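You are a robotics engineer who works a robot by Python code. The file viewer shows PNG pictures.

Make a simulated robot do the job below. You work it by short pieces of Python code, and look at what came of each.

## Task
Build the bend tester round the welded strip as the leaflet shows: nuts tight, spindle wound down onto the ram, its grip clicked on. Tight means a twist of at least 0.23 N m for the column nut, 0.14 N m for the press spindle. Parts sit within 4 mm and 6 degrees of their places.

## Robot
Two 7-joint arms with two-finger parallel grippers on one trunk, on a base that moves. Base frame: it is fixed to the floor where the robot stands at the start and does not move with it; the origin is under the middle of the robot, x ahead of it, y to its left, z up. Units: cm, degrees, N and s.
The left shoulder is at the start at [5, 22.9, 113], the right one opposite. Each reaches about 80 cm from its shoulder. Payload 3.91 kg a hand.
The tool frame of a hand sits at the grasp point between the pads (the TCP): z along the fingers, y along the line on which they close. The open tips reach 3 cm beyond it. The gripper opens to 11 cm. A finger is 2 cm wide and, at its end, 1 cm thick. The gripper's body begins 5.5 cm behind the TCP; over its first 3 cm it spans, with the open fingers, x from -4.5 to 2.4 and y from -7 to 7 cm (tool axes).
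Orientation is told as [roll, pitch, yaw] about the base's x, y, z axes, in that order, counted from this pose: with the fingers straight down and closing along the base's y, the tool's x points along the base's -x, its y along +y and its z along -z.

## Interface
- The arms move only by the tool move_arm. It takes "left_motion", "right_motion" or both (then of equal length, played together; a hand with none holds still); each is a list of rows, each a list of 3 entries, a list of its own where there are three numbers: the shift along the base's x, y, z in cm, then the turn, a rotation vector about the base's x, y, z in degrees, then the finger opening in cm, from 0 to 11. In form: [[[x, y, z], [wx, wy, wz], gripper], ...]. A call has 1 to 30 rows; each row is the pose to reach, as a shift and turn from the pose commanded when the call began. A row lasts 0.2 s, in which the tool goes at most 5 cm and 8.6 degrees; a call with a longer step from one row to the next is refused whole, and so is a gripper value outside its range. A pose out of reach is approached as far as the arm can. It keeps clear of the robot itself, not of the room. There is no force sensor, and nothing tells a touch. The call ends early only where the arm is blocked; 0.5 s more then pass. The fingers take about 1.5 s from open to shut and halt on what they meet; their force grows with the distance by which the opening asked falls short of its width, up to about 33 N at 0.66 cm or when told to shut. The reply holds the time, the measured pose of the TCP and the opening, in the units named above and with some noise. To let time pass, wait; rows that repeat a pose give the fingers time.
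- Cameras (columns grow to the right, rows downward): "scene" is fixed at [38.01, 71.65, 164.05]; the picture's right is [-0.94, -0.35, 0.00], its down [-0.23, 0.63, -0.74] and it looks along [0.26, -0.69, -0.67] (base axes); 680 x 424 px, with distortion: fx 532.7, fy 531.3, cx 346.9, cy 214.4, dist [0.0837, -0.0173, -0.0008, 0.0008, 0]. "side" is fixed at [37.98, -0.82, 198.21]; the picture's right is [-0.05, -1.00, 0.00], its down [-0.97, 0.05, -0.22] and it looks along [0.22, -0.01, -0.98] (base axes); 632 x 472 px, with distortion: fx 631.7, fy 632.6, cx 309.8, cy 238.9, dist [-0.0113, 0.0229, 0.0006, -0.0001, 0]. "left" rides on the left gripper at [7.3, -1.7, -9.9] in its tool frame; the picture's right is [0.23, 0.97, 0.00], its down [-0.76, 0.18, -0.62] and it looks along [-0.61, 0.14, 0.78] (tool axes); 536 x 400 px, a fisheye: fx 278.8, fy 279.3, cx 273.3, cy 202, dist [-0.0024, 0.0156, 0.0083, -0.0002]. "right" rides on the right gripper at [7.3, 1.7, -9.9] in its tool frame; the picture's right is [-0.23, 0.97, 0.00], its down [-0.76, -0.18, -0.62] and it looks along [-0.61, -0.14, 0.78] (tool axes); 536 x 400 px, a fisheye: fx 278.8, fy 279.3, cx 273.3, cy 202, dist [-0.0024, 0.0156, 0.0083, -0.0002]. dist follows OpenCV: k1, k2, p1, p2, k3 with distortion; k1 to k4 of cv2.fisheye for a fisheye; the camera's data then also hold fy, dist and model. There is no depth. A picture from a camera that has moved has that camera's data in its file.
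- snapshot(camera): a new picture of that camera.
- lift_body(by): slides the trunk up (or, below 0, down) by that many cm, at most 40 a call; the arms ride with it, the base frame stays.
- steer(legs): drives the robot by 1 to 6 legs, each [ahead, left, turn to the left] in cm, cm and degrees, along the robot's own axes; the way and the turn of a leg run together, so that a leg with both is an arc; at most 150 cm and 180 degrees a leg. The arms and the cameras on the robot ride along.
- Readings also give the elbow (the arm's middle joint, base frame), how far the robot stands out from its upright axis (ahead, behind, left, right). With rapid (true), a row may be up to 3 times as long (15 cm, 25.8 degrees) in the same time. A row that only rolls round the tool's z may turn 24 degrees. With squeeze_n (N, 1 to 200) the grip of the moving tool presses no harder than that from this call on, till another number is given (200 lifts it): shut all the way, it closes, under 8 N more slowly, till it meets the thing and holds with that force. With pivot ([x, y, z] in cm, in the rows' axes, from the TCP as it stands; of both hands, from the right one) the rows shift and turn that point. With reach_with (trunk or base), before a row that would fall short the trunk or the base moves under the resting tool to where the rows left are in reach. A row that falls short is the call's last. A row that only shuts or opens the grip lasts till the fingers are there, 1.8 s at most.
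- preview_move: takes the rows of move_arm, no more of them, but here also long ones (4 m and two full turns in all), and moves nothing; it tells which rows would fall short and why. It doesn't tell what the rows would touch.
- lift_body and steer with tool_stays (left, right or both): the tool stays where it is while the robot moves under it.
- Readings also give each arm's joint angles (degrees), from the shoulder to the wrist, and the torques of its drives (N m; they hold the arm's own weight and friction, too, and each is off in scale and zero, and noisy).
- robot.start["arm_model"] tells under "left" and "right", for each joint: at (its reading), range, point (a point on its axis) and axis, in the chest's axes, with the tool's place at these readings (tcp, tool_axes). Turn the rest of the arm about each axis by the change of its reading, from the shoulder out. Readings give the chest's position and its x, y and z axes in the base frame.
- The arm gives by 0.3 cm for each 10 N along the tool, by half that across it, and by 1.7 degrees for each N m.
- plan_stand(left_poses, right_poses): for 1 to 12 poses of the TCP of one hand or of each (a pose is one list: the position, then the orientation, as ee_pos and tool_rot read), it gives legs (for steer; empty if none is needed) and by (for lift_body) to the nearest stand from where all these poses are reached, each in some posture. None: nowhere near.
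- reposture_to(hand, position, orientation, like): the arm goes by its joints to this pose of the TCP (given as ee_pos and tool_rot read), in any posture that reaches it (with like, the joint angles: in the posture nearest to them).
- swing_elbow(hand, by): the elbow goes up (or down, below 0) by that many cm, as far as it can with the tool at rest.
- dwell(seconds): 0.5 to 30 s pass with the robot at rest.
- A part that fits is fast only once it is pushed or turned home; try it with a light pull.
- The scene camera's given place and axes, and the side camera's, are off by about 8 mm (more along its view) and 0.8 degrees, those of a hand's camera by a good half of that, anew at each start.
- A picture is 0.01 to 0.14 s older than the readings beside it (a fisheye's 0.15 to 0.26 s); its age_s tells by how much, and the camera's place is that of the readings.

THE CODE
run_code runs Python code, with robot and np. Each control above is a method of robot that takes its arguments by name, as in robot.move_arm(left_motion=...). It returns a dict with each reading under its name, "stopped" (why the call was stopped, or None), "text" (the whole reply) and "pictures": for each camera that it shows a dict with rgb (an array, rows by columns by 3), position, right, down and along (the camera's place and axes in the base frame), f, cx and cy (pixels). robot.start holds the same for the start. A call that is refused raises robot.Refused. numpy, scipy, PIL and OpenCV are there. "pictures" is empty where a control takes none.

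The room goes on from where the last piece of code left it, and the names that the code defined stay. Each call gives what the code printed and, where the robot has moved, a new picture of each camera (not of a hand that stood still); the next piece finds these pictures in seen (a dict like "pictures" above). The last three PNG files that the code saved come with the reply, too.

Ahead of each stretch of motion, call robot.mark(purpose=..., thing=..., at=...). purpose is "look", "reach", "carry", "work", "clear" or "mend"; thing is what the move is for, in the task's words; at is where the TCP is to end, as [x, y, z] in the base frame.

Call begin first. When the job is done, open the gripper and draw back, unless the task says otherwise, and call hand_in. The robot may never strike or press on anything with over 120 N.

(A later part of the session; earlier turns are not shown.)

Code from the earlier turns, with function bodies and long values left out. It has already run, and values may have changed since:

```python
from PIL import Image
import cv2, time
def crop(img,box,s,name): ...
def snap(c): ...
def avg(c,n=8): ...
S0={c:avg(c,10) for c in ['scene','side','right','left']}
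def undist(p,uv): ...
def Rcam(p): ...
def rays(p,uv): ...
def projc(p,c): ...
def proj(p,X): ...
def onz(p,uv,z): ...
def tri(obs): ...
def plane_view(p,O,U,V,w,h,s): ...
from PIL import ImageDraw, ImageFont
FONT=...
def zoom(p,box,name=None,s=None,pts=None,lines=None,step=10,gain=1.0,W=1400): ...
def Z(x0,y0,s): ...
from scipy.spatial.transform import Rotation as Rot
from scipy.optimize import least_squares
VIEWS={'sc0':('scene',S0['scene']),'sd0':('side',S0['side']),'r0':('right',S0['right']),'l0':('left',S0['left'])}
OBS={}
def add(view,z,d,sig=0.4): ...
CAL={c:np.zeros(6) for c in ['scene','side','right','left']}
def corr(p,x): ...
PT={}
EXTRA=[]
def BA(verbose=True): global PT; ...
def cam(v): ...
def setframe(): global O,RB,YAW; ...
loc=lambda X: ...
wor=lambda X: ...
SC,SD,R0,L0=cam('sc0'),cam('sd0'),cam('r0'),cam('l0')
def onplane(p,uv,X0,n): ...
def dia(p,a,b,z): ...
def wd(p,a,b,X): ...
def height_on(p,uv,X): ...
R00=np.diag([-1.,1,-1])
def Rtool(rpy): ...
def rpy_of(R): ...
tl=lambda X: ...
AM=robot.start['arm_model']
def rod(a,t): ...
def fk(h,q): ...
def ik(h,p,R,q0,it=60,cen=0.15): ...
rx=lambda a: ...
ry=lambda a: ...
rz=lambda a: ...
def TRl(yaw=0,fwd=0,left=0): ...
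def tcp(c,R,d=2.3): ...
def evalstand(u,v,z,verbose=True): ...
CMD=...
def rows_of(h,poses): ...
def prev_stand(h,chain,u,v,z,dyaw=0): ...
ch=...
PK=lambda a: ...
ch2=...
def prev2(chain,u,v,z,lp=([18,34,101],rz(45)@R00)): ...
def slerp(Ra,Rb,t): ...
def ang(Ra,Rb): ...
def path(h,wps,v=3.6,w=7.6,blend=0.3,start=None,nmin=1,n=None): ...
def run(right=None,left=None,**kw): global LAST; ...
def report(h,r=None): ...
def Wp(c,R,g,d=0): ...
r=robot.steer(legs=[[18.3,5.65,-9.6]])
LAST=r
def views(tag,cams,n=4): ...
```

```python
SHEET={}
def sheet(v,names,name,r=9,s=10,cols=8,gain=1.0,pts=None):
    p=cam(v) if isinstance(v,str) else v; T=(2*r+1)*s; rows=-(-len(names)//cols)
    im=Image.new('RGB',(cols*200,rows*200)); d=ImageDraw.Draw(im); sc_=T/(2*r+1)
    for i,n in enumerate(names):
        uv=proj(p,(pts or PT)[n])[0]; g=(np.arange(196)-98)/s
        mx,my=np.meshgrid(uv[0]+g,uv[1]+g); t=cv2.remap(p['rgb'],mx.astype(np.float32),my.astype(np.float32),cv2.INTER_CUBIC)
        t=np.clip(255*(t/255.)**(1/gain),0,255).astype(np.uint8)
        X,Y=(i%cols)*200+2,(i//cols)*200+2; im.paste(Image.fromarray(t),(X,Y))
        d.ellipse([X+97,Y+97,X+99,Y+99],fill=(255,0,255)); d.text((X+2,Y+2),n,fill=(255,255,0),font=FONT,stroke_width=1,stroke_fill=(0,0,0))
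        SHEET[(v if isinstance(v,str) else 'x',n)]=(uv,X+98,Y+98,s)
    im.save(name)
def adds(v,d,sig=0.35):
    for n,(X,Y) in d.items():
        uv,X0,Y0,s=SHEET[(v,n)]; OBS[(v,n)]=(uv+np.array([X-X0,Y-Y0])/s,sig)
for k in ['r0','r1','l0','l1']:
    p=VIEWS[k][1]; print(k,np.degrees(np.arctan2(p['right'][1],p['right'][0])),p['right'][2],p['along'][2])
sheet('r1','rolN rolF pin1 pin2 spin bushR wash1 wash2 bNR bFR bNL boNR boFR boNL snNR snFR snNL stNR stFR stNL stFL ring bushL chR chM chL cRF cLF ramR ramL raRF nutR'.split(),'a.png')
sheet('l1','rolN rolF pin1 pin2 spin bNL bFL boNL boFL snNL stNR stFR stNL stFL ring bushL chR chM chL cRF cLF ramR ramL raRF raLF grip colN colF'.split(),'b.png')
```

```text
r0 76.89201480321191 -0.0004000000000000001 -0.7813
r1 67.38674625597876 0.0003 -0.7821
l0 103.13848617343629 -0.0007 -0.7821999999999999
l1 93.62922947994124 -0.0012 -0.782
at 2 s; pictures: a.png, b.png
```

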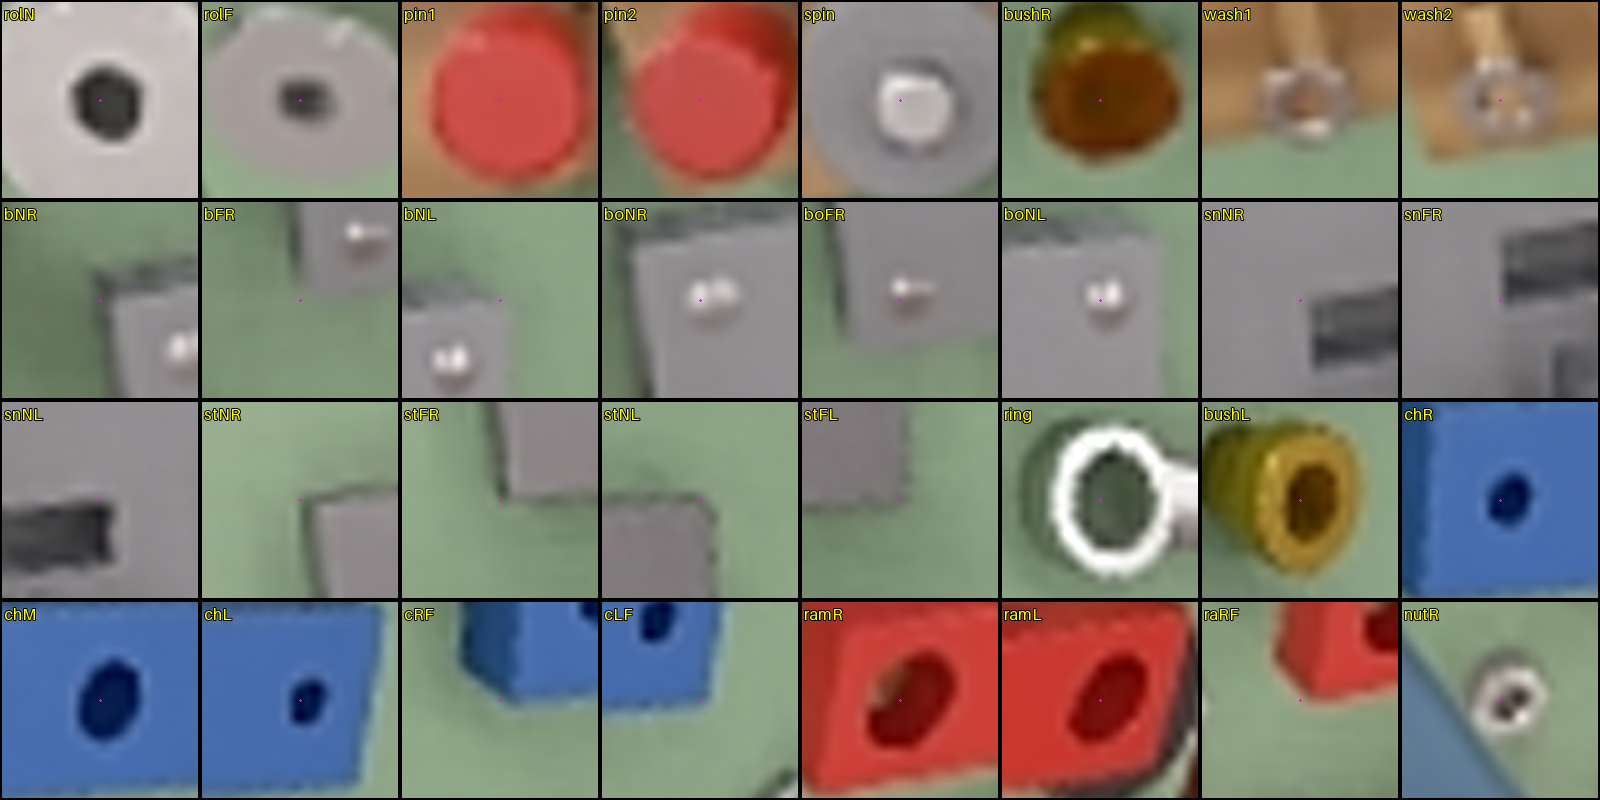

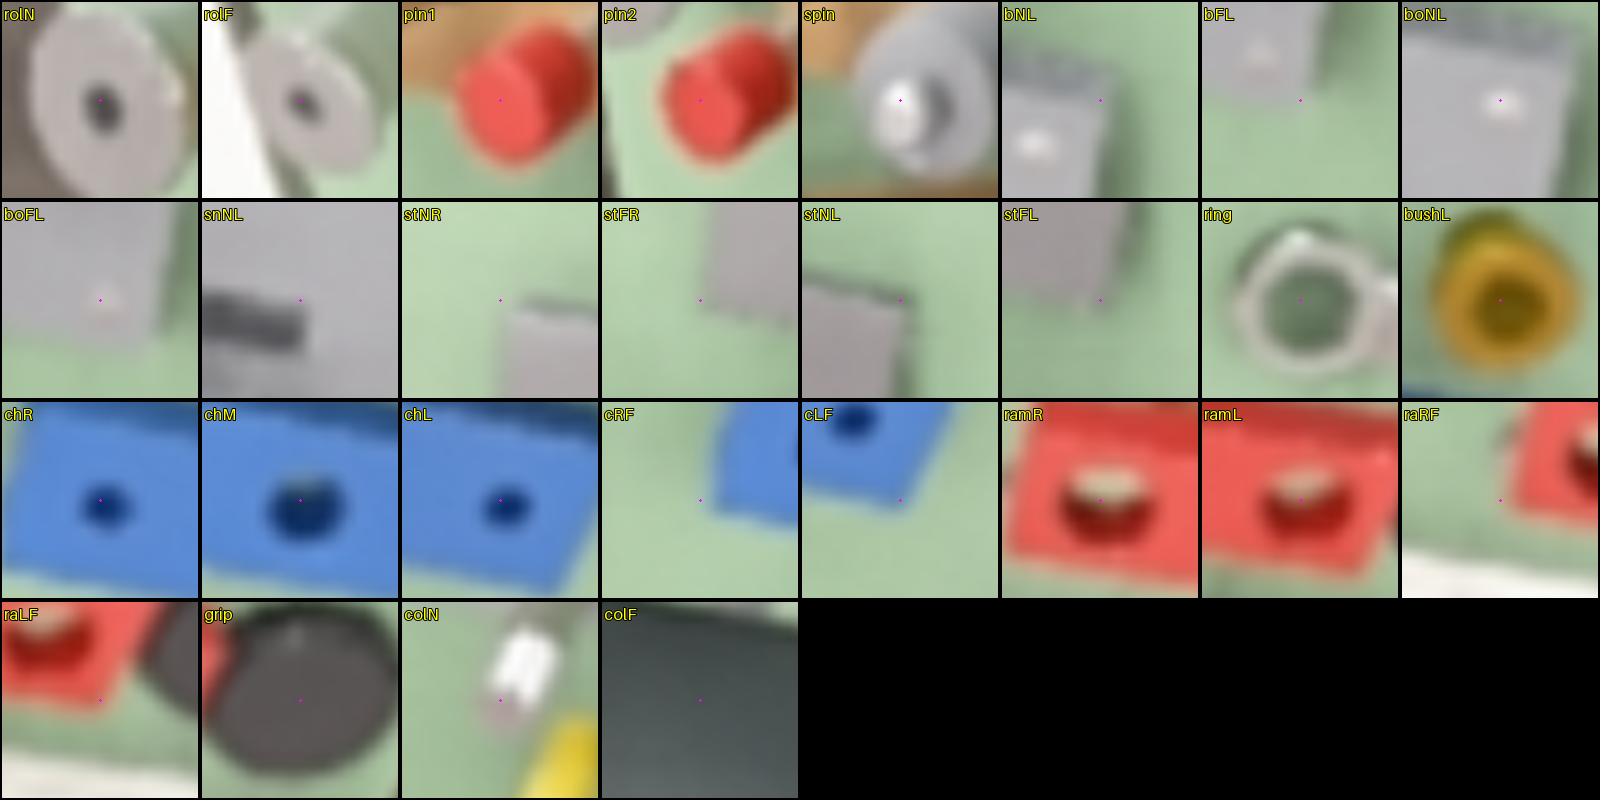

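```python
adds('r1',dict(rolN=(108,103),rolF=(305,100),pin1=(507,107),pin2=(705,109),spin=(914,108),bushR=(1106,102),wash1=(1306,102),wash2=(1505,101),bNR=(112,298),bFR=(305,296),boNR=(713,300),boFR=(910,298),boNL=(1107,302),snNR=(1310,302),snFR=(1505,304),snNL=(111,503),stNR=(314,502),stFR=(511,497),ring=(1114,500),bushL=(1311,502),chR=(1509,498),chM=(109,699),chL=(308,701),cRF=(510,703),cLF=(707,705),ramR=(911,700),ramL=(1107,698),raRF=(1315,702),nutR=(1510,700)))
adds('l1',dict(rolN=(102,107),rolF=(304,105),pin1=(503,112),pin2=(704,113),spin=(899,115),boNL=(1503,107),snNL=(306,304),stFR=(703,309),ring=(1305,309),bushL=(1510,309),chR=(105,507),chM=(305,507),chL=(506,506),cRF=(711,511),cLF=(903,511),ramR=(1106,506),ramL=(1306,506),raRF=(1510,510),raLF=(101,713)),0.45)
SG=BA(); setframe(); print(O,YAW)
# commanded poses after the drive
Rr=rz(-9.505); t_=np.mean([np.array([52.89,-19.52,116.74])-Rr@CMD['right'][0],np.array([46.3,11.34,120.18])-Rr@CMD['left'][0],VIEWS['r1'][1]['position']-Rr@VIEWS['r0'][1]['position'],VIEWS['l1'][1]['position']-Rr@VIEWS['l0'][1]['position']],0); t_[2]=0; print(t_)
for h in CMD: CMD[h][0]=Rr@CMD[h][0]+t_; CMD[h][1]=Rr@CMD[h][1]
ROB=(t_,Rr)
RP=rz(2-90)@R00
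robot.mark(purpose='reach',thing='side plate',at=[68.8,-31.4,88.5])
pr=path('right',[([68.8,-31.4,97.0],RP,4.0)])
pl=path('left',[(Rr@[21,43,100]+t_,Rr@rz(45)@R00,11)],n=max(len(pr),14))
print(len(pr),len(pl))
run(right=pr,left=pl)
views('2',['right','left'])
```

```text
scene [ 0.08  0.32  0.23  0.03 -0.09  0.09] +- [0.32 0.3  0.4  0.12 0.15 0.15]
side [-0.14 -0.18 -0.45  0.46  0.41 -0.13] +- [0.34 0.33 0.33 0.18 0.17 0.14]
right [-0.18  0.21  0.24 -0.31 -0.09 -0.07] +- [0.19 0.2  0.25 0.13 0.13 0.13]
left [ 0.08 -0.02 -0.02 -0.07  0.2  -0.06] +- [0.21 0.2  0.25 0.16 0.16 0.13]
sc0 rms 0.26  []
sd0 rms 0.18  []
r0 rms 0.28 [ 0.    0.01 -0.01  0.01  0.02 -0.01] []
l0 rms 0.27 [ 0.    0.01 -0.   -0.02  0.02 -0.01] []
r1 rms 0.15 [-0.01 -0.    0.01 -0.02 -0.02  0.01] []
l1 rms 0.19 [-0.   -0.01  0.    0.02 -0.01  0.01] []
[70.4  -4.55 82.37] -9.555999589016436
[18.48  4.1   0.  ]
13 14
right loc [  2.94 -26.77  14.67] err [ 0.05 -0.02  0.04] rot err [-0.2  -0.04 -0.  ] grip 4.03 q [100.9, 40.5, -102.2, 75.2, -80.9, 87.4, -67.9] tau [14.4, -0.78, 4.44, -0.53, 0.09, -0.07, -0.08] t 5.4
left loc [-31.63  42.82  17.52] err [ 0.05 -0.11 -0.11] rot err [-0.14 -0.14  0.  ] grip 11.0 q [94.3, 116.6, -78.3, 136.3, -79.8, 101.9, -114.3] tau [-1.26, -1.58, 4.82, -0.65, 0.14, -0.01, 0.03] t 5.4
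r2 [ 70.36 -23.94 106.76]
l2 [ 41.51  37.41 109.9 ]
at 5 s; pictures: scene, right, left, side
```

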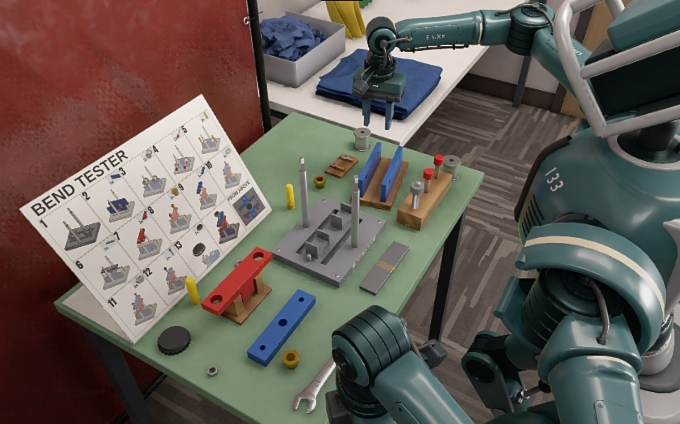

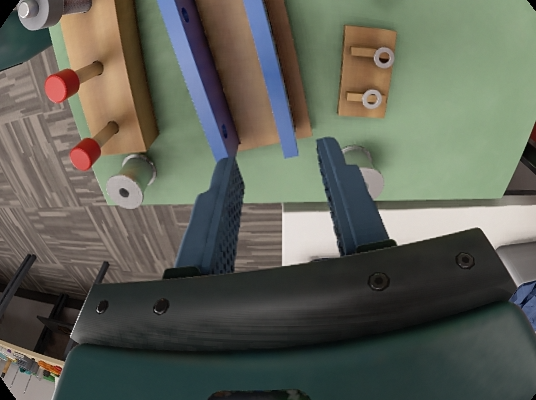

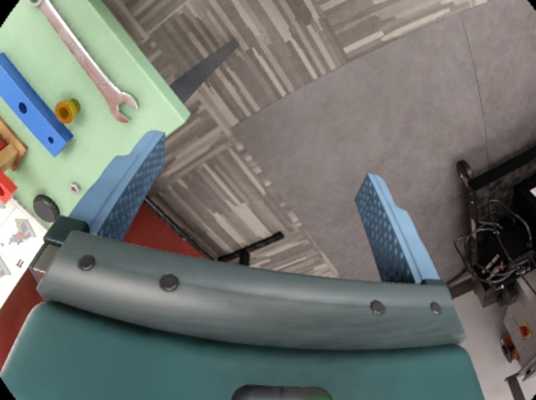

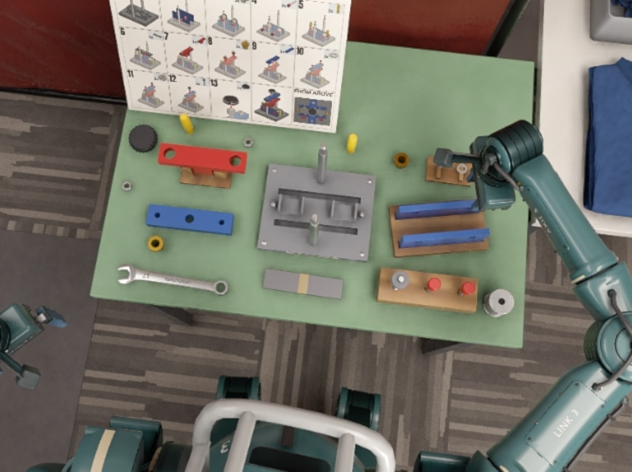

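```python
sheet('r2','rolN pin1 pin2 spin wash1 wash2 pfRF pfRN pnRF pnRN'.split(),'a0.png',s=6)
sheet('l2','ring bushL chM chL cLF cLN nutL grip'.split(),'a1.png',s=8)
a=Image.open('a0.png');b=Image.open('a1.png'); im=Image.new('RGB',(1600,600)); im.paste(a,(0,0)); im.paste(b,(0,400)); im.save('a.png')
zoom(VIEWS['r2'][1],(195,110,365,230),'b.png',s=9,gain=1.4)
i1=zoom(VIEWS['r1'][1],(145,160,205,220),s=12,gain=1.3); i2=zoom(VIEWS['r1'][1],(365,115,425,175),s=12,gain=1.3)
i3=zoom(VIEWS['l2'][1],(125,120,185,180),s=12,gain=1.); i4=zoom(VIEWS['l2'][1],(340,162,400,222),s=12,gain=1.)
im=Image.new('RGB',(1440,1440)); [im.paste(i,p) for i,p in zip((i1,i2,i3,i4),((0,0),(720,0),(0,720),(720,720)))]; im.save('c.png')
```

```text
zoom b.png origin 195 110 scale 9
zoom None origin 145 160 scale 12
zoom None origin 365 115 scale 12
zoom None origin 125 120 scale 12
zoom None origin 340 162 scale 12
at 5 s; pictures: a.png, b.png, c.png
```

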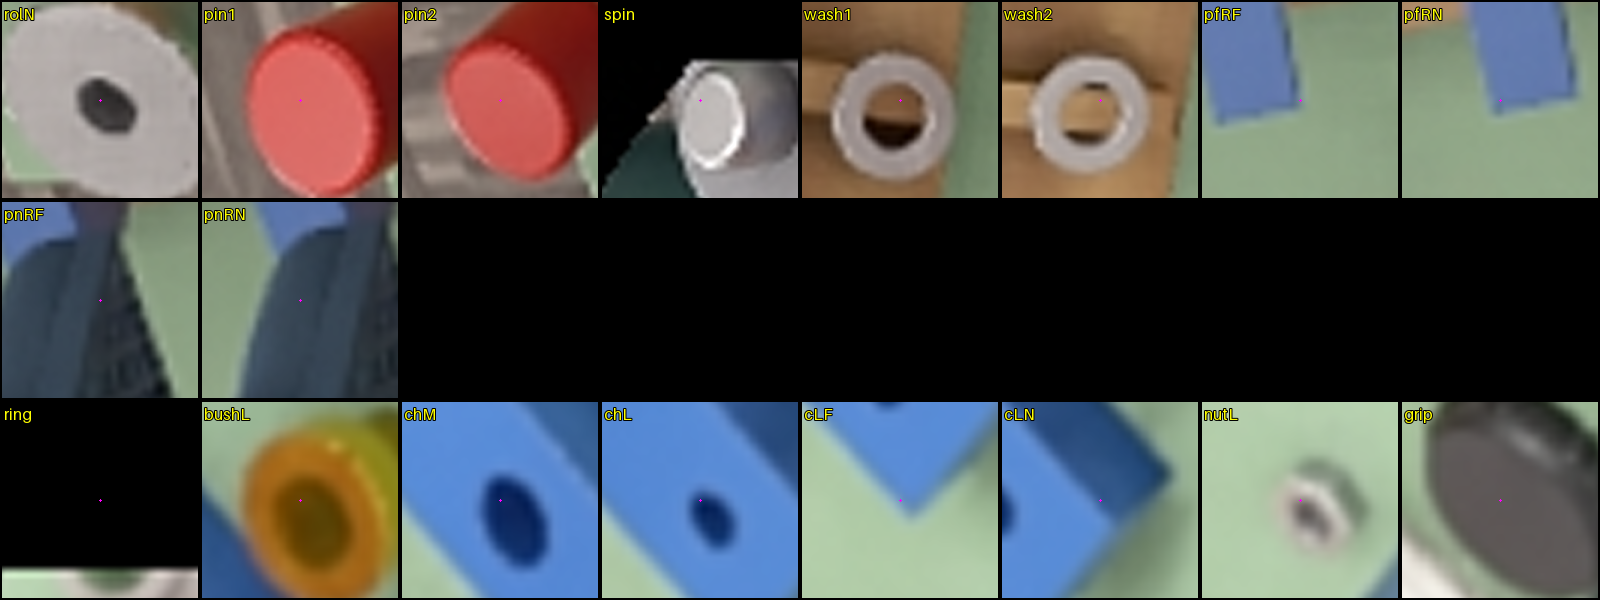

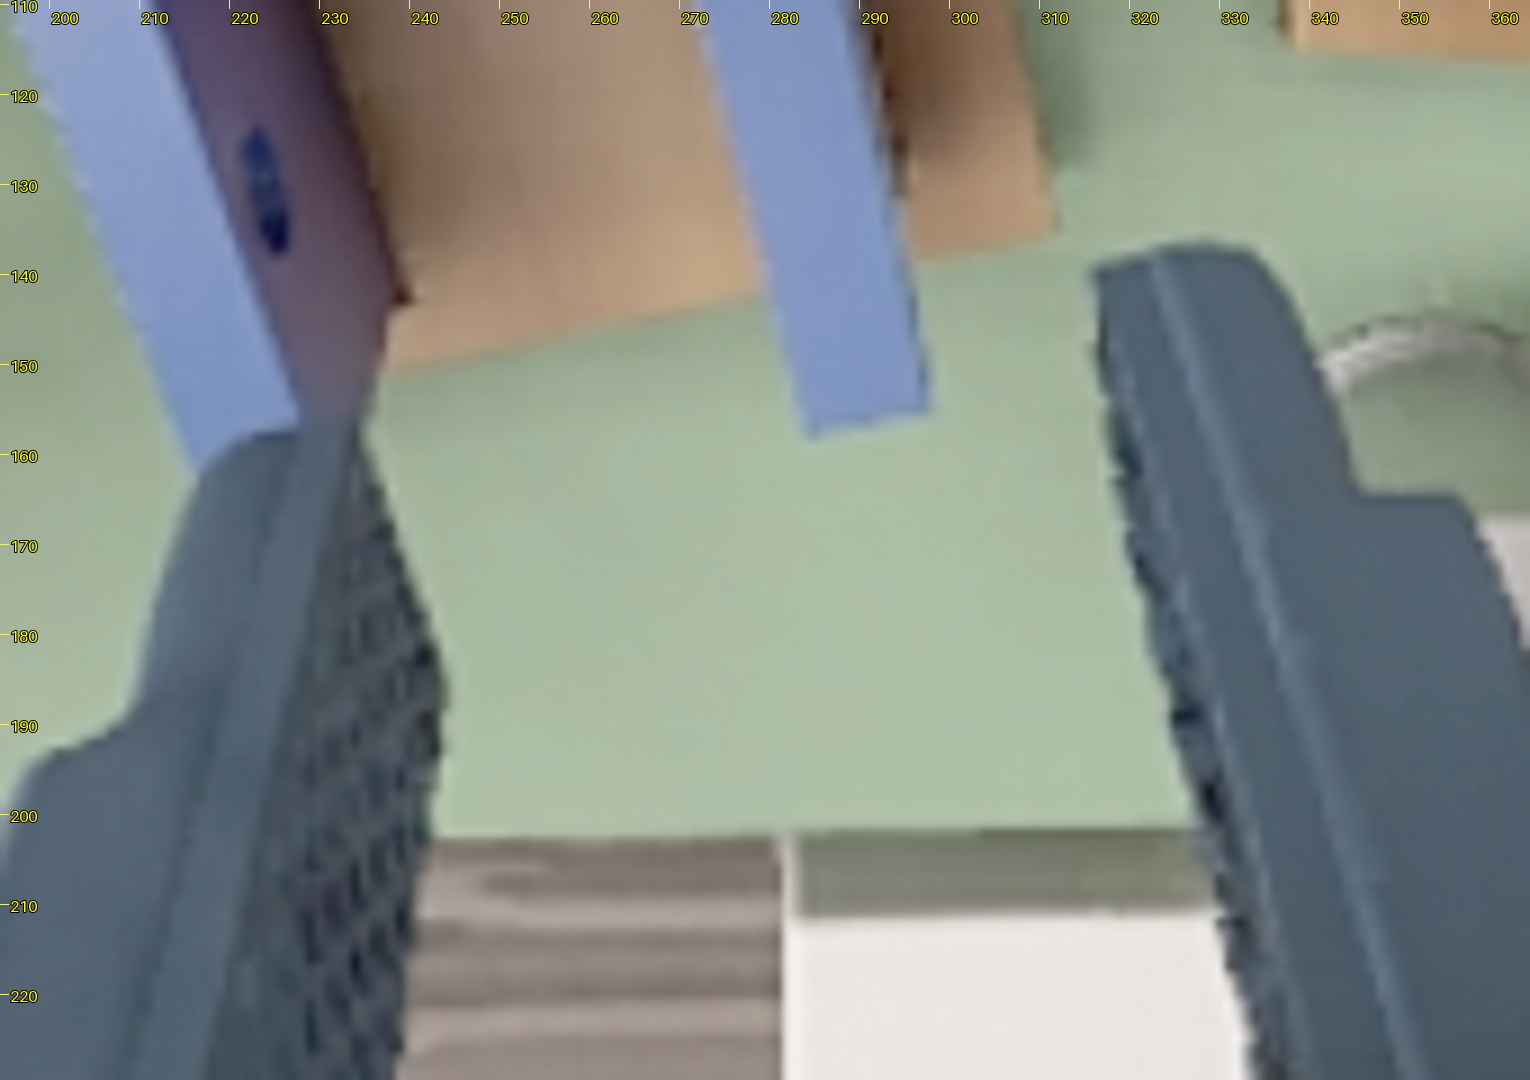

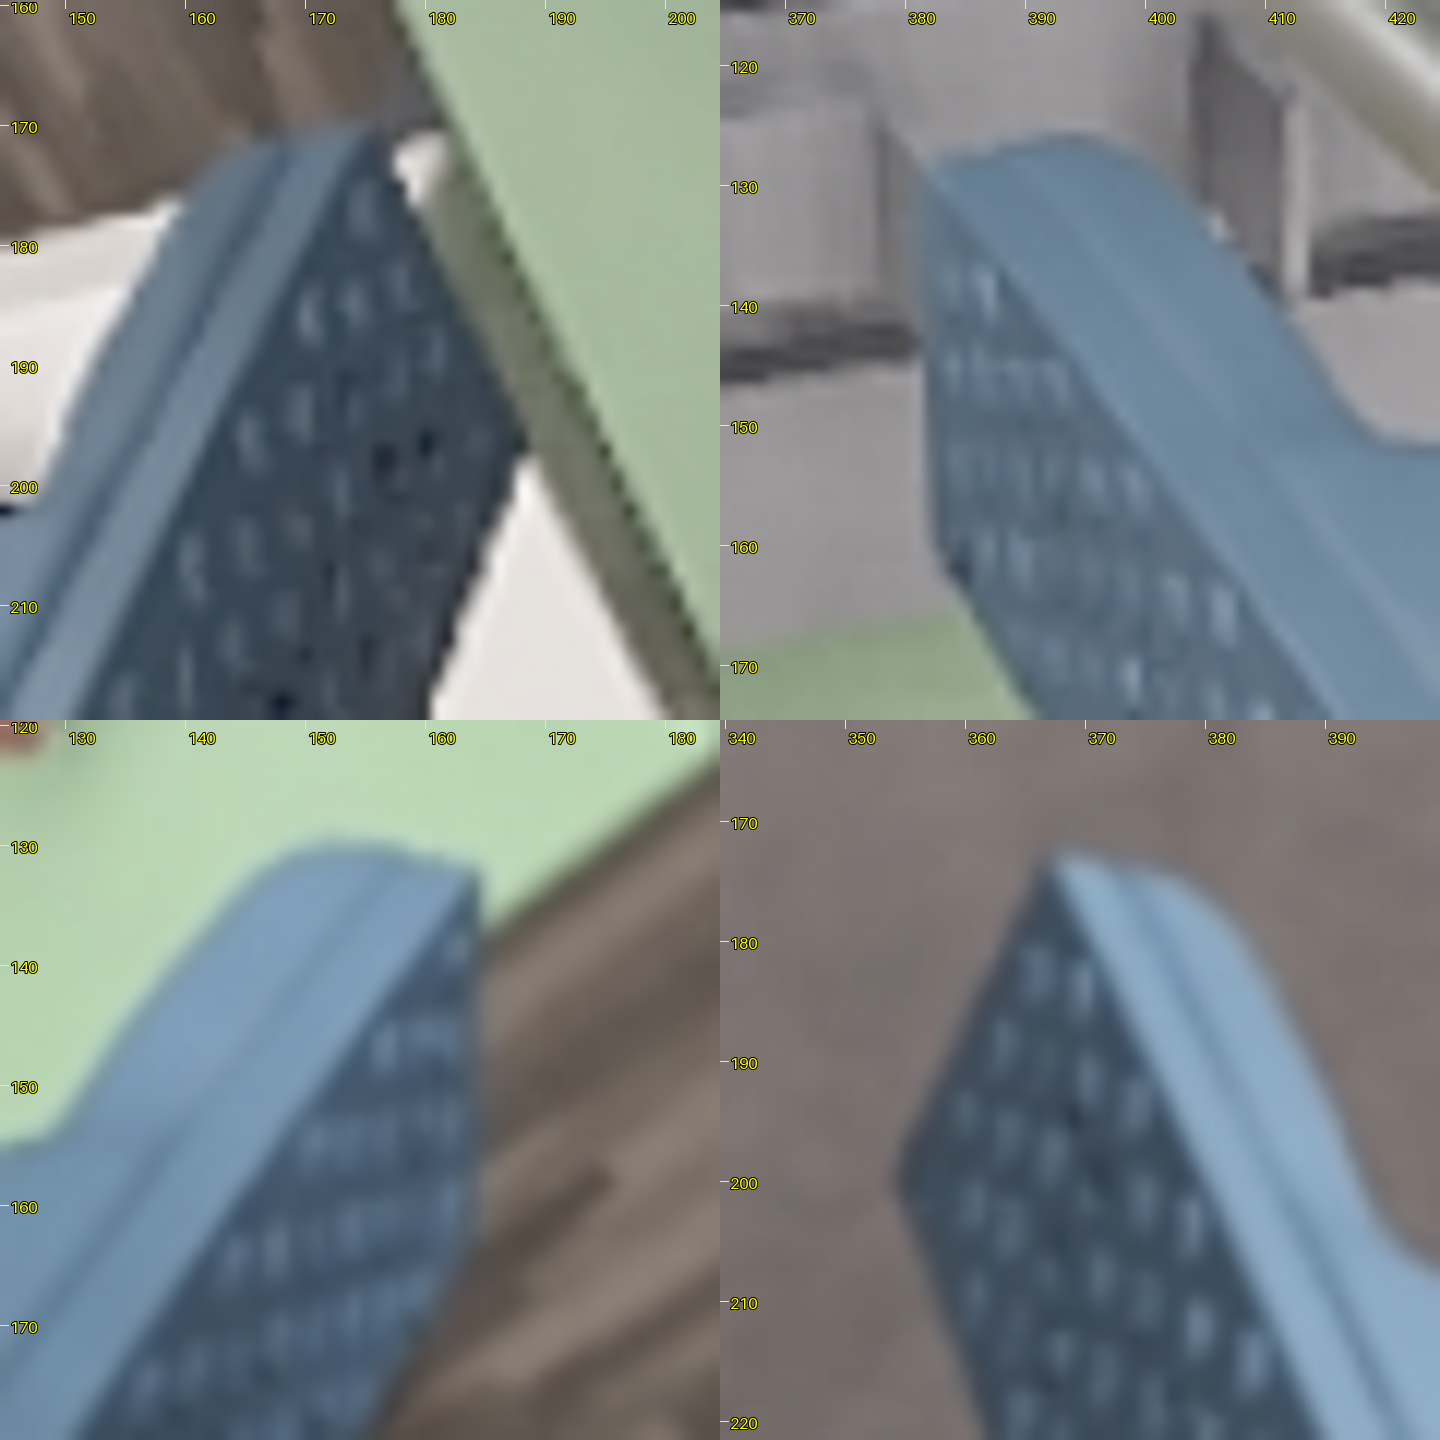

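```python
print(seen['right']['position'],VIEWS['r2'][1]['position'],LAST['pictures']['right']['position'] if 'right' in LAST['pictures'] else None)
az=np.radians(13.12); el=np.arccos(0.7818)
MOUNT={}
for h,s in(('right',1),('left',-1)):
    al=np.array([-np.sin(el)*np.cos(az),-s*np.sin(el)*np.sin(az),np.cos(el)]); ri=np.array([-s*np.sin(az),np.cos(az),0]); dn=np.cross(al,ri)
    MOUNT[h]=dict(S0[h],position=np.array([7.5*np.cos(az),s*7.5*np.sin(az),-9.88]),right=ri,down=dn,along=al)
    print(h,ri,dn,al)
def tool_from_cam(h,p):
    R=Rcam(p)@Rcam(MOUNT[h]).T; return p['position']-R@MOUNT[h]['position'],R
for k,h in(('r2','right'),('l2','left')):
    p,R=tool_from_cam(h,VIEWS[k][1]); print(p,LAST[h+'_ee_pos'],CMD[h][0],rpy_of(R),LAST[h+'_tool_rot'])
adds('r2',dict(rolN=(107,106),pin1=(310,116),pin2=(508,114),spin=(710,120),wash1=(893,116),wash2=(1090,114),pfRF=(1300,107),pfRN=(1492,116)),0.3)
adds('l2',{k:(x,y-400) for k,(x,y) in dict(bushL=(314,522),chM=(515,521),chL=(713,520),cLF=(912,520),cLN=(1115,524),nutL=(1312,518)).items()},0.4)
FOBS={'right':[((1,-5.5),Z(145,160,12)(372,122)),((-1,-5.5),Z(145,160,12)(533,452)),((1,5.5),Z(365,115,12)(202,162)),((-1,5.5),Z(365,115,12)(212,548)),((1,2.0),Z(195,110,9)(1093,268)),((1,-2.0),Z(195,110,9)(360,418)),((-1,-2.0),Z(195,110,9)(447,680))],
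 'left':[((1,-5.5),Z(125,120,12)(479,150)),((-1,-5.5),Z(125,120,12)(482,508)),((1,5.5),Z(340,162,12)(327,130)),((-1,5.5),Z(340,162,12)(175,460))]}
FG=[0.97,2.8,0.0]
def fres(C,P):
    cams={h:corr(MOUNT[h],C[h]) for h in FOBS}
    def f(g): return np.concatenate([(proj(cams[h],[[a*g[0],b+np.sign(b)*g[2],g[1]] for (a,b),uv in FOBS[h]])-np.array([uv for _,uv in FOBS[h]])).ravel()/0.45 for h in FOBS]+[[(g[0]-1)/.1,(g[1]-2.9)/.15,g[2]/.03]])
    g=np.array([0.97,2.8,0.0])
    for it in range(2):
        r=f(g); J=np.array([(f(g+1e-3*e)-r)/1e-3 for e in np.eye(3)]).T; g=g-np.linalg.lstsq(J,r,rcond=None)[0]
    FG[:]=g
    return f(g)
EXTRA[:]=[fres]
SG=BA(); setframe(); print(O,YAW,fres(CAL,None)*.45,FG,SG['pfRN'],SG['snNR'])
for n in 'pfLN pfRF pfRN pnLF pnLN pnRF pnRN'.split(): print(n,PT[n])
```

```text
[ 70.36 -23.94 106.76] [ 70.36 -23.94 106.76] None
right [-0.23  0.97  0.  ] [-0.76 -0.18 -0.62] [-0.61 -0.14  0.78]
left [0.23 0.97 0.  ] [-0.76  0.18 -0.62] [-0.61  0.14  0.78]
[ 68.91 -31.34  96.91] [68.85, -31.43, 97.04] [ 68.8 -31.4  97. ] [  0.    -0.26 -88.02] [0.0, -0.2, -88.0]
[ 46.48  43.   100.  ] [46.32, 42.93, 99.89] [ 46.29  43.04 100.  ] [-0.2   0.08 35.49] [-0.2, 0.0, 35.5]
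scene [ 0.15  0.58 -0.31 -0.02 -0.11  0.15] +- [0.25 0.24 0.18 0.11 0.12 0.09]
side [-0.2  -0.04 -0.85  0.43  0.34 -0.1 ] +- [0.29 0.3  0.17 0.14 0.14 0.07]
right [-0.27 -0.14  0.15 -0.36  0.03 -0.01] +- [0.03 0.08 0.12 0.08 0.08 0.06]
left [ 0.31 -0.17 -0.16 -0.02  0.3   0.04] +- [0.03 0.08 0.12 0.08 0.08 0.06]
sc0 rms 0.29  [('bNR', [-0.3, -1.0]), ('cLF', [-0.5, -0.9])]
sd0 rms 0.19  []
r0 rms 0.29 [ 0.01  0.   -0.01  0.02  0.03 -0.  ] []
l0 rms 0.26 [ 0.01  0.01 -0.   -0.02  0.02 -0.  ] []
r1 rms 0.14 [ 0.    0.02  0.02 -0.06 -0.03  0.03] []
l1 rms 0.21 [-0.01 -0.01  0.01  0.01 -0.03  0.01] []
r2 rms 0.08 [-0.01  0.01 -0.01 -0.    0.   -0.02] []
l2 rms 0.10 [ 0.01 -0.01  0.01  0.01  0.02  0.01] []
[70.33 -4.36 82.05] -9.581110446778407 [-0.18  0.24 -0.31 -0.47  0.22  0.09  0.11 -0.25 -1.02  0.06  0.15 -0.21  0.92  0.13  0.32 -0.22 -0.7   1.06  0.24  0.27 -0.01 -0.96 -0.17 -0.16  1.37] [np.float64(0.9612467144084363), np.float64(2.8464964699389377), np.float64(0.09134127928578661)] [0.04 0.07 0.17] [0.06 0.06 0.16]
pfLN [ 68.24 -19.4   86.9 ]
pfRF [ 69.93 -35.24  86.89]
pfRN [ 68.76 -35.3   86.9 ]
pnLF [ 63.69 -19.59  86.9 ]
pnLN [ 62.65 -19.58  86.9 ]
pnRF [ 64.26 -35.49  86.89]
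pnRN [ 63.23 -35.47  86.89]
at 5 s; pictures: none, as the robot has not moved
```

```python
VT={}
def fuse(h,p,ee,rot,cmd=None):
    pc,Rc=tool_from_cam(h,p); Re=Rtool(rot)
    pos=(pc*1+np.array(ee)*2.2)/3.2
    if cmd is not None: pos=0.75*pos+0.25*np.array(cmd)
    R=slerp(Rc,Re,0.45)
    q=dict(p); q['position']=pos+R@MOUNT[h]['position']; q['right'],q['down'],q['along']=(R@Rcam(MOUNT[h])).T
    return q,(pos,R)
for k,h,ee,rot,cmd in [('r0','right',[37.64,-17.62,116.77],[-.1,0,.1],[37.73,-17.65,116.75]),('l0','left',[26.2,11.93,120.27],[0,0,0],[26.28,11.88,120.23]),('r1','right',[52.89,-19.52,116.74],[0,0,-9.5],None),('l1','left',[46.3,11.34,120.18],[.1,0,-9.5],None),('r2','right',LAST['right_ee_pos'],LAST['right_tool_rot'],CMD['right'][0]),('l2','left',LAST['left_ee_pos'],LAST['left_tool_rot'],CMD['left'][0])]:
    q,VT[k]=fuse(h,VIEWS[k][1],ee,rot,cmd); VIEWS[k]=(h,q)
def views(tag,cams,n=3,free=True):
    for c in cams:
        k={'scene':'sc','side':'sd','right':'r','left':'l'}[c]+tag
        p=avg(c,n)
        if c in MOUNT: p,VT[k]=fuse(c,p,LAST[c+'_ee_pos'],LAST[c+'_tool_rot'],CMD[c][0] if free else None)
        VIEWS[k]=(c,p)
SG=BA(False); setframe(); print(O,YAW,CAL)
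for n in 'pfLN pfRF pfRN pnLF pnLN pnRF pnRN'.split(): print(n,PT[n])
for n in 'sfFL sfFR snFL snNL snFR snNR colF colN'.split(): print(n,loc(PT[n]))
RP=rz(2-90)@R00
pc=(PT['pfLN']+PT['pfRN'])/2+rz(2)@[0.55,0,0]
pg=pc+rz(2)@[0,-4.5,-2.0+2.85]; print(pc,pg)
robot.mark(purpose='reach',thing='side plate',at=pg.tolist())
run(right=path('right',[(pg+[0,0,4],RP,3.4),(pg,RP,3.2)],v=2.5))
views('3',['right'])
```

```text
[70.27 -4.39 82.11] -9.55836099335018 {'scene': array([ 0.12,  0.51, -0.32, -0.03, -0.07,  0.07]), 'side': array([-0.16, -0.11, -0.84,  0.39,  0.35, -0.12]), 'right': array([-0.26, -0.12,  0.11, -0.25, -0.03, -0.04]), 'left': array([ 0.33, -0.18, -0.2 , -0.06,  0.25, -0.06])}
pfLN [ 68.19 -19.42  86.99]
pfRF [ 69.88 -35.24  86.98]
pfRN [ 68.71 -35.31  86.99]
pnLF [ 63.65 -19.6   86.99]
pnLN [ 62.6  -19.6   86.99]
pnRF [ 64.22 -35.5   86.98]
pnRN [ 63.19 -35.48  86.98]
sfFL [ 3.77  8.03 -0.  ]
sfFR [ 3.78 -8.02  0.  ]
snFL [-2.43  8.01  0.  ]
snNL [-3.62  7.97  0.  ]
snFR [-2.42 -8.   -0.  ]
snNR [-3.65 -7.98  0.  ]
colF [ 6.21  0.05 18.86]
colN [-6.1   0.08 18.86]
[ 69.   -27.34  86.99] [ 69.16 -31.84  87.84]
right loc [  3.55 -27.2    5.72] err [ 0.09  0.06 -0.01] rot err [-0.08 -0.12  0.1 ] grip 3.22 q [91.4, 39.7, -104.0, 73.0, -85.1, 77.8, -69.0] tau [14.99, 0.05, 4.33, -0.03, 0.11, -0.06, -0.05] t 7.2
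at 7 s; pictures: scene, right, side
```

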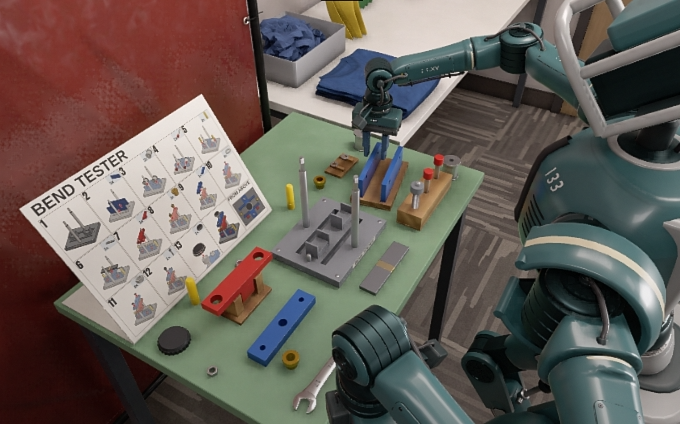

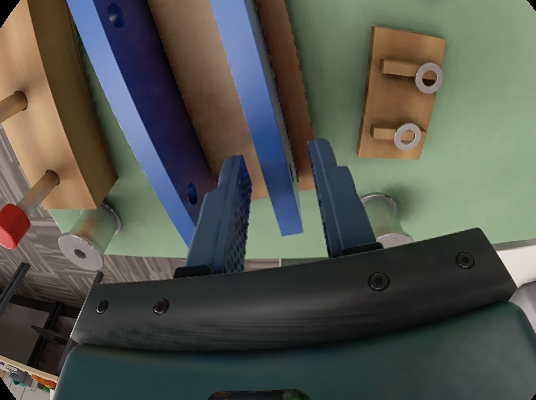

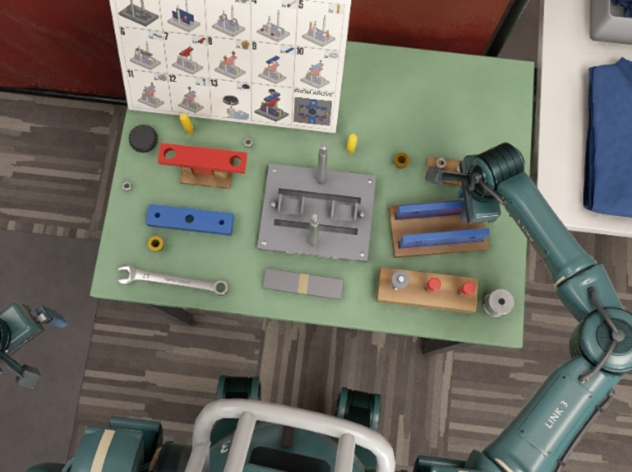

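```python
from scipy.ndimage import map_coordinates, gaussian_filter1d
def seg(a,b,n=12): 
    a=np.array(a,float);b=np.array(b,float); t=np.linspace(0,1,n)[:,None]; return a+t*(b-a),np.tile((b-a)/np.linalg.norm(b-a),(n,1))
def arc(c,r,a0=0,a1=360,n=24,e1=(1,0,0),e2=(0,1,0)):
    t=np.radians(np.linspace(a0,a1,n,endpoint=abs(a1-a0)<360))[:,None]; e1=np.array(e1,float);e2=np.array(e2,float)
    return np.array(c,float)+r*(np.cos(t)*e1+np.sin(t)*e2),-np.sin(t)*e1+np.cos(t)*e2
def side_line(p,c0,c1,r,s,n=10):
    c0=np.array(c0,float);c1=np.array(c1,float); ax=(c1-c0)/np.linalg.norm(c1-c0); w=p['position']-c0; w=w-ax*(w@ax); D=np.linalg.norm(w); w/=D; t=np.cross(ax,w)
    o=r*(w*r/D+s*t*np.sqrt(1-(r/D)**2)); return seg(c0+o,c1+o,n)
def find_edges(p,X,T,rng=3.0,thr=4.0):
    uv=proj(p,X); t=proj(p,X+0.02*T)-uv; t/=np.linalg.norm(t,axis=1)[:,None]; nr=np.c_[-t[:,1],t[:,0]]
    s=np.arange(-rng-2,rng+2.01,0.25); img=p['rgb'].astype(float); prof=0
    for o in(-1,0,1):
        q=uv[:,None,:]+s[None,:,None]*nr[:,None,:]+o*t[:,None,:]
        prof=prof+np.stack([map_coordinates(img[...,c],[q[...,1],q[...,0]],order=3,mode='nearest') for c in range(3)],-1)/3
    g=np.linalg.norm(gaussian_filter1d(prof,2.0,axis=1,order=1),axis=2)*4
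    gw=g*np.exp(-0.5*(s/(rng*1.2))**2); gw[:,np.abs(s)>rng]=0; i=gw.argmax(1); k=np.arange(len(i))
    for _ in range(3): i=np.clip(i+(g[k,np.minimum(i+1,len(s)-1)]>g[k,i])-(g[k,i-1]>g[k,i])*1,1,len(s)-2)
    a,b,c=g[k,i-1],g[k,i],g[k,i+1]; off=s[i]+0.25*np.clip(0.5*(a-c)/np.minimum(a-2*b+c,-1e-6),-1,1)
    H,W=img.shape[:2]; ok=(b>thr)&(uv[:,0]>2)&(uv[:,0]<W-3)&(uv[:,1]>2)&(uv[:,1]<H-3)&(np.abs(off)<rng+0.3)
    return uv+off[:,None]*nr,nr,ok
def efit(model,x0,sig,rngs=(4,2.5,1.5),thr=4.0,show=None,box=None,quiet=False,gain=1.2):
    """model(x) -> list of (camera, points, tangents)"""
    x0=np.array(x0,float); x=x0.copy(); sig=np.array(sig,float)
    for rng in rngs:
        E=[find_edges(p,X,T,rng,thr) for p,X,T in model(x)]
        def res(y): return np.concatenate([(((proj(p,X)-e[0])*e[1]).sum(1)*e[2])/0.4 for (p,X,T),e in zip(model(y),E)]+[(y-x0)/sig])
        s=least_squares(res,x,loss='cauchy',f_scale=1.5,x_scale=sig); x=s.x
    M=model(x); sd_=np.sqrt(np.diag(np.linalg.pinv(s.jac.T@s.jac)))
    if not quiet:
        with np.printoptions(precision=3): print('fit',x,'+-',sd_)
        print(' edges',[(int(e[2].sum()),round(float(np.median(((proj(p,X)-e[0])*e[1]).sum(1)[e[2]])),2) if e[2].any() else None) for (p,X,T),e in zip(M,E)])
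    if show:
        ids=[]
        for p,_,_ in M:
            if not any(p['rgb'] is q['rgb'] for q in ids): ids.append(p)
        for p0,nm in zip(ids,show):
            sel=[(proj(p,X),e) for (p,X,T),e in zip(M,E) if p['rgb'] is p0['rgb']]; al=np.concatenate([a for a,_ in sel]); H,W=p0['rgb'].shape[:2]
            b=box or (max(0,al[:,0].min()-15),max(0,al[:,1].min()-15),min(W,al[:,0].max()+15),min(H,al[:,1].max()+15))
            im=zoom(p0,b,None,lines=[a for a,_ in sel],gain=gain,W=1100,step=20); d=ImageDraw.Draw(im); x0_,y0_=int(round(b[0])),int(round(b[1])); sc_=im.width/(int(round(b[2]))-x0_)
            for a,e in sel:
                for (u,v),o in zip(e[0],e[2]):
                    if o: X_,Y_=(u-x0_+.5)*sc_-.5,(v-y0_+.5)*sc_-.5; d.ellipse([X_-1.5,Y_-1.5,X_+1.5,Y_+1.5],fill=(0,255,0))
            im.save(nm)
    return x
def xf(R,t,st): return st[0]@R.T+t,st[1]@R.T
sheet('r3','rolN wash1 wash2 pfRF pfRN pin2'.split(),'a.png',s=4)
zoom(VIEWS['r3'][1],(190,100,350,260),'b.png',s=7,gain=1.4)
```

```text
zoom b.png origin 190 100 scale 7
at 7 s; pictures: a.png, b.png
```

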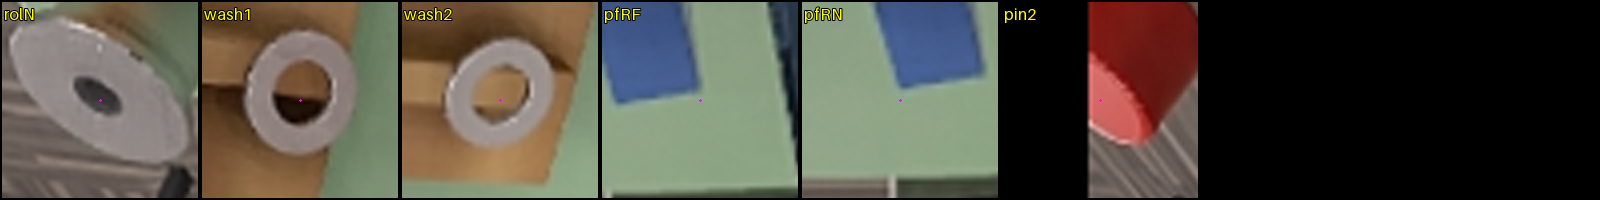

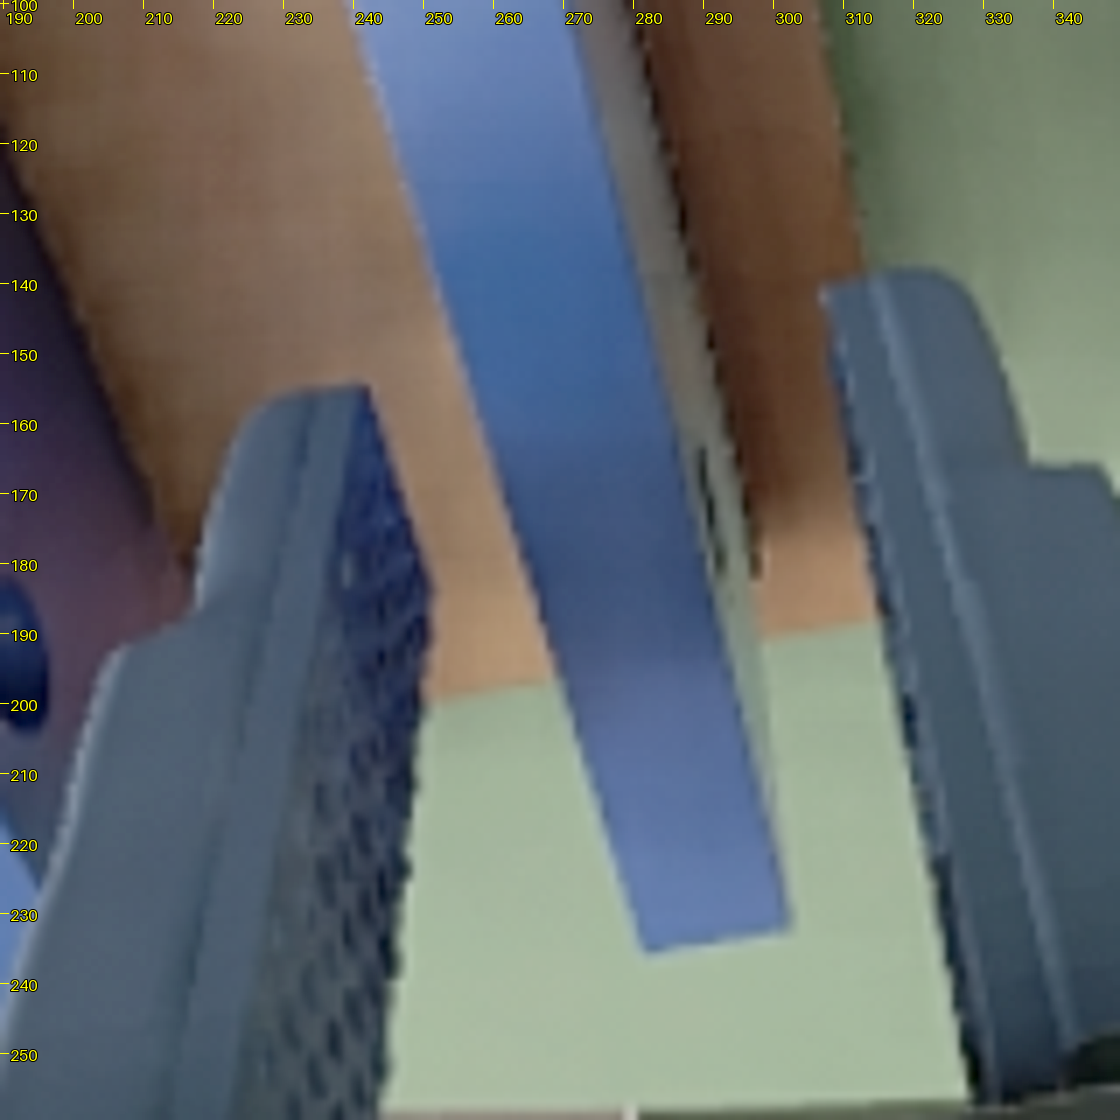

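```python
adds('r3',dict(rolN=(97,95),wash1=(301,92),wash2=(499,93)),0.3)
add('r3',Z(190,100,7),dict(pfRF=(793,932),pfRN=(645,954)),0.3)
add('r2',Z(195,110,9),dict(pfRF=(932,411),pfRN=(806,439)),0.3)
FOBS['right']+=[((1,1.6),Z(190,100,7)(820,287)),((1,-1.6),Z(190,100,7)(369,384))]
SG=BA(); setframe(); print(O,YAW,SG['pfRN'])
for n in 'pfLN pfRF pfRN'.split(): print(n,PT[n])
c2,c3,SD,SC=cam('r2'),cam('r3'),cam('sd0'),cam('sc0')
def mplate(x):
    t=x[:3];R=rz(x[3]);w=x[4]/2;Ln=x[5]
    M=[]
    for c,l in((c2,9),(c3,10)):
        M+=[(c,)+xf(R,t,seg([-w,.4,0],[-w,l,0])),(c,)+xf(R,t,seg([-w+.15,0,0],[w-.15,0,0],6))]
    M+=[(c3,)+xf(R,t,seg([w,.4,0],[w,10,0]))]
    M+=[(SD,)+xf(R,t,seg([-w+.3,0,0],[w-.3,0,0],3)),(SD,)+xf(R,t,seg([-w+.3,Ln,0],[w-.3,Ln,0],3))]
    return M
xp=efit(mplate,np.r_[(PT['pfRF']+PT['pfRN'])/2,2,1.15,15.9],[.2,.2,.2,1,.2,.3],show=['a.png','b.png'])
print('in tool',(xp[:3]-VT['r3'][0])@VT['r3'][1],rpy_of(VT['r3'][1]))
```

```text
scene [ 0.11  0.49 -0.3  -0.07 -0.07  0.07] +- [0.25 0.24 0.18 0.11 0.12 0.09]
side [-0.11 -0.13 -0.78  0.37  0.31 -0.12] +- [0.28 0.29 0.16 0.14 0.13 0.07]
right [-0.25 -0.1   0.17 -0.2  -0.02 -0.04] +- [0.02 0.08 0.11 0.07 0.07 0.06]
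left [ 0.32 -0.18 -0.16 -0.03  0.28 -0.05] +- [0.03 0.08 0.11 0.08 0.07 0.06]
sc0 rms 0.28  [('bNR', [-0.3, -1.0]), ('cLF', [-0.5, -0.9])]
sd0 rms 0.19  []
r0 rms 0.29 [ 0.01  0.02  0.   -0.02  0.02  0.02] []
l0 rms 0.27 [-0.01  0.    0.   -0.01 -0.01 -0.  ] []
r1 rms 0.15 [-0.01 -0.02 -0.    0.01 -0.03 -0.01] []
l1 rms 0.19 [ 0.01  0.   -0.   -0.01  0.02  0.  ] []
r2 rms 0.12 [ 0.   -0.03 -0.01  0.03  0.   -0.01] []
l2 rms 0.10 [ 0.   -0.01  0.    0.01  0.01  0.01] []
r3 rms 0.10 [ 0.    0.05  0.02 -0.03  0.01 -0.01] []
[70.28 -4.37 82.05] -9.559813074020347 [0.03 0.06 0.15]
pfLN [ 68.21 -19.41  86.88]
pfRF [ 69.89 -35.25  86.87]
pfRN [ 68.73 -35.29  86.87]
fit [ 69.314 -35.297  86.833   2.405   1.184  15.977] +- [0.009 0.033 0.039 0.073 0.009 0.05 ]
 edges [(12, 0.0), (6, -0.07), (12, 0.05), (6, 0.01), (12, -0.0), (3, 0.05), (3, 0.01)]
zoom None origin 240 35 scale 6
zoom None origin 208 23 scale 4
in tool [-3.48 -0.01  0.97] [  0.09  -0.03 -87.93]
at 7 s; pictures: a.png, b.png
```

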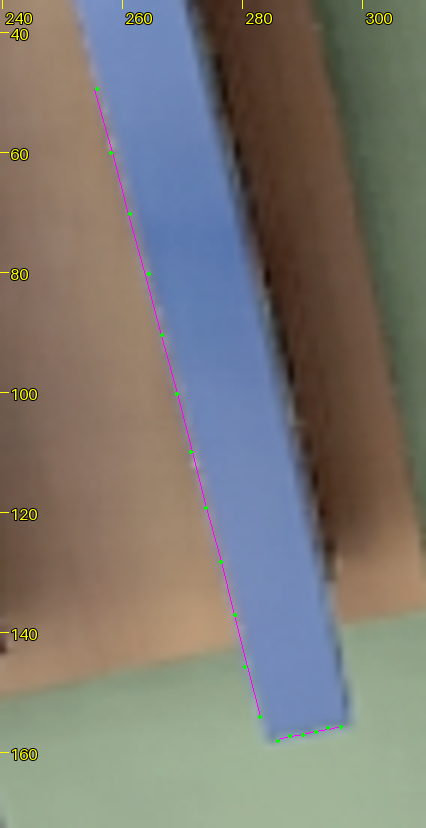

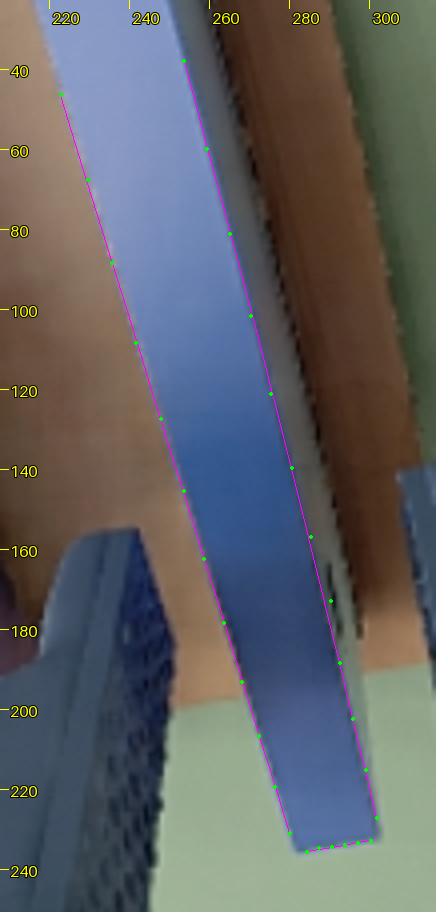

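```python
def grip(h,g,**kw):
    return run(**{h:[(CMD[h][0],CMD[h][1],g)]},**kw)
def rel(h,d,g=None,R=None): return (CMD[h][0]+RB@np.array(d,float),CMD[h][1] if R is None else R,CMD[h][2] if g is None else g)
grip('right',0)
robot.mark(purpose='carry',thing='side plate',at=wor([3.05,-4.5,5.7]).tolist())
run(right=path('right',[rel('right',[0,0,7.5])],v=1.8))
views('4',['right'])
c4=cam('r4'); p4,R4=VT['r4']
def mplate_in(x,c=None,pose=None):
    c=c or c4; p,R=pose or (p4,R4)
    Rp=R@Rot.from_rotvec(np.radians(x[3:6])).as_matrix(); t=p+R@x[:3]; w=.593
    return [(c,)+xf(Rp,t,seg([.4,s*w,0],[10,s*w,0])) for s in(-1,1)]+[(c,)+xf(Rp,t,seg([0,-w+.15,0],[0,w-.15,0],6))]
x4=efit(mplate_in,[-3.48,0,.97,0,0,0],[.05,.1,.05,.3,2,1],show=['a.png'])
```

```text
right loc [  3.55 -27.34   5.88] err [ 0.09 -0.07  0.09] rot err [-0.08 -0.12  0.1 ] grip 1.19 q [91.5, 39.7, -103.9, 73.0, -85.1, 77.9, -69.0] tau [14.53, 0.04, 4.05, -0.11, 0.07, -0.07, -0.05] t 8.0
right loc [  3.5  -27.28  13.28] err [ 0.05 -0.   -0.01] rot err [-0.02  0.1   0.2 ] grip 1.19 q [98.3, 40.3, -101.9, 73.8, -82.1, 85.7, -69.1] tau [16.77, -1.18, 5.31, -0.34, 0.2, -0.05, 0.0] t 9.7
fit [-3.399  0.012  1.026 -0.014 -0.549 -0.36 ] +- [0.108 0.023 0.105 0.3   0.918 0.168]
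 edges [(12, 0.02), (10, 0.0), (4, 0.13)]
zoom None origin 208 22 scale 4
at 10 s; pictures: scene, right, side, a.png
```

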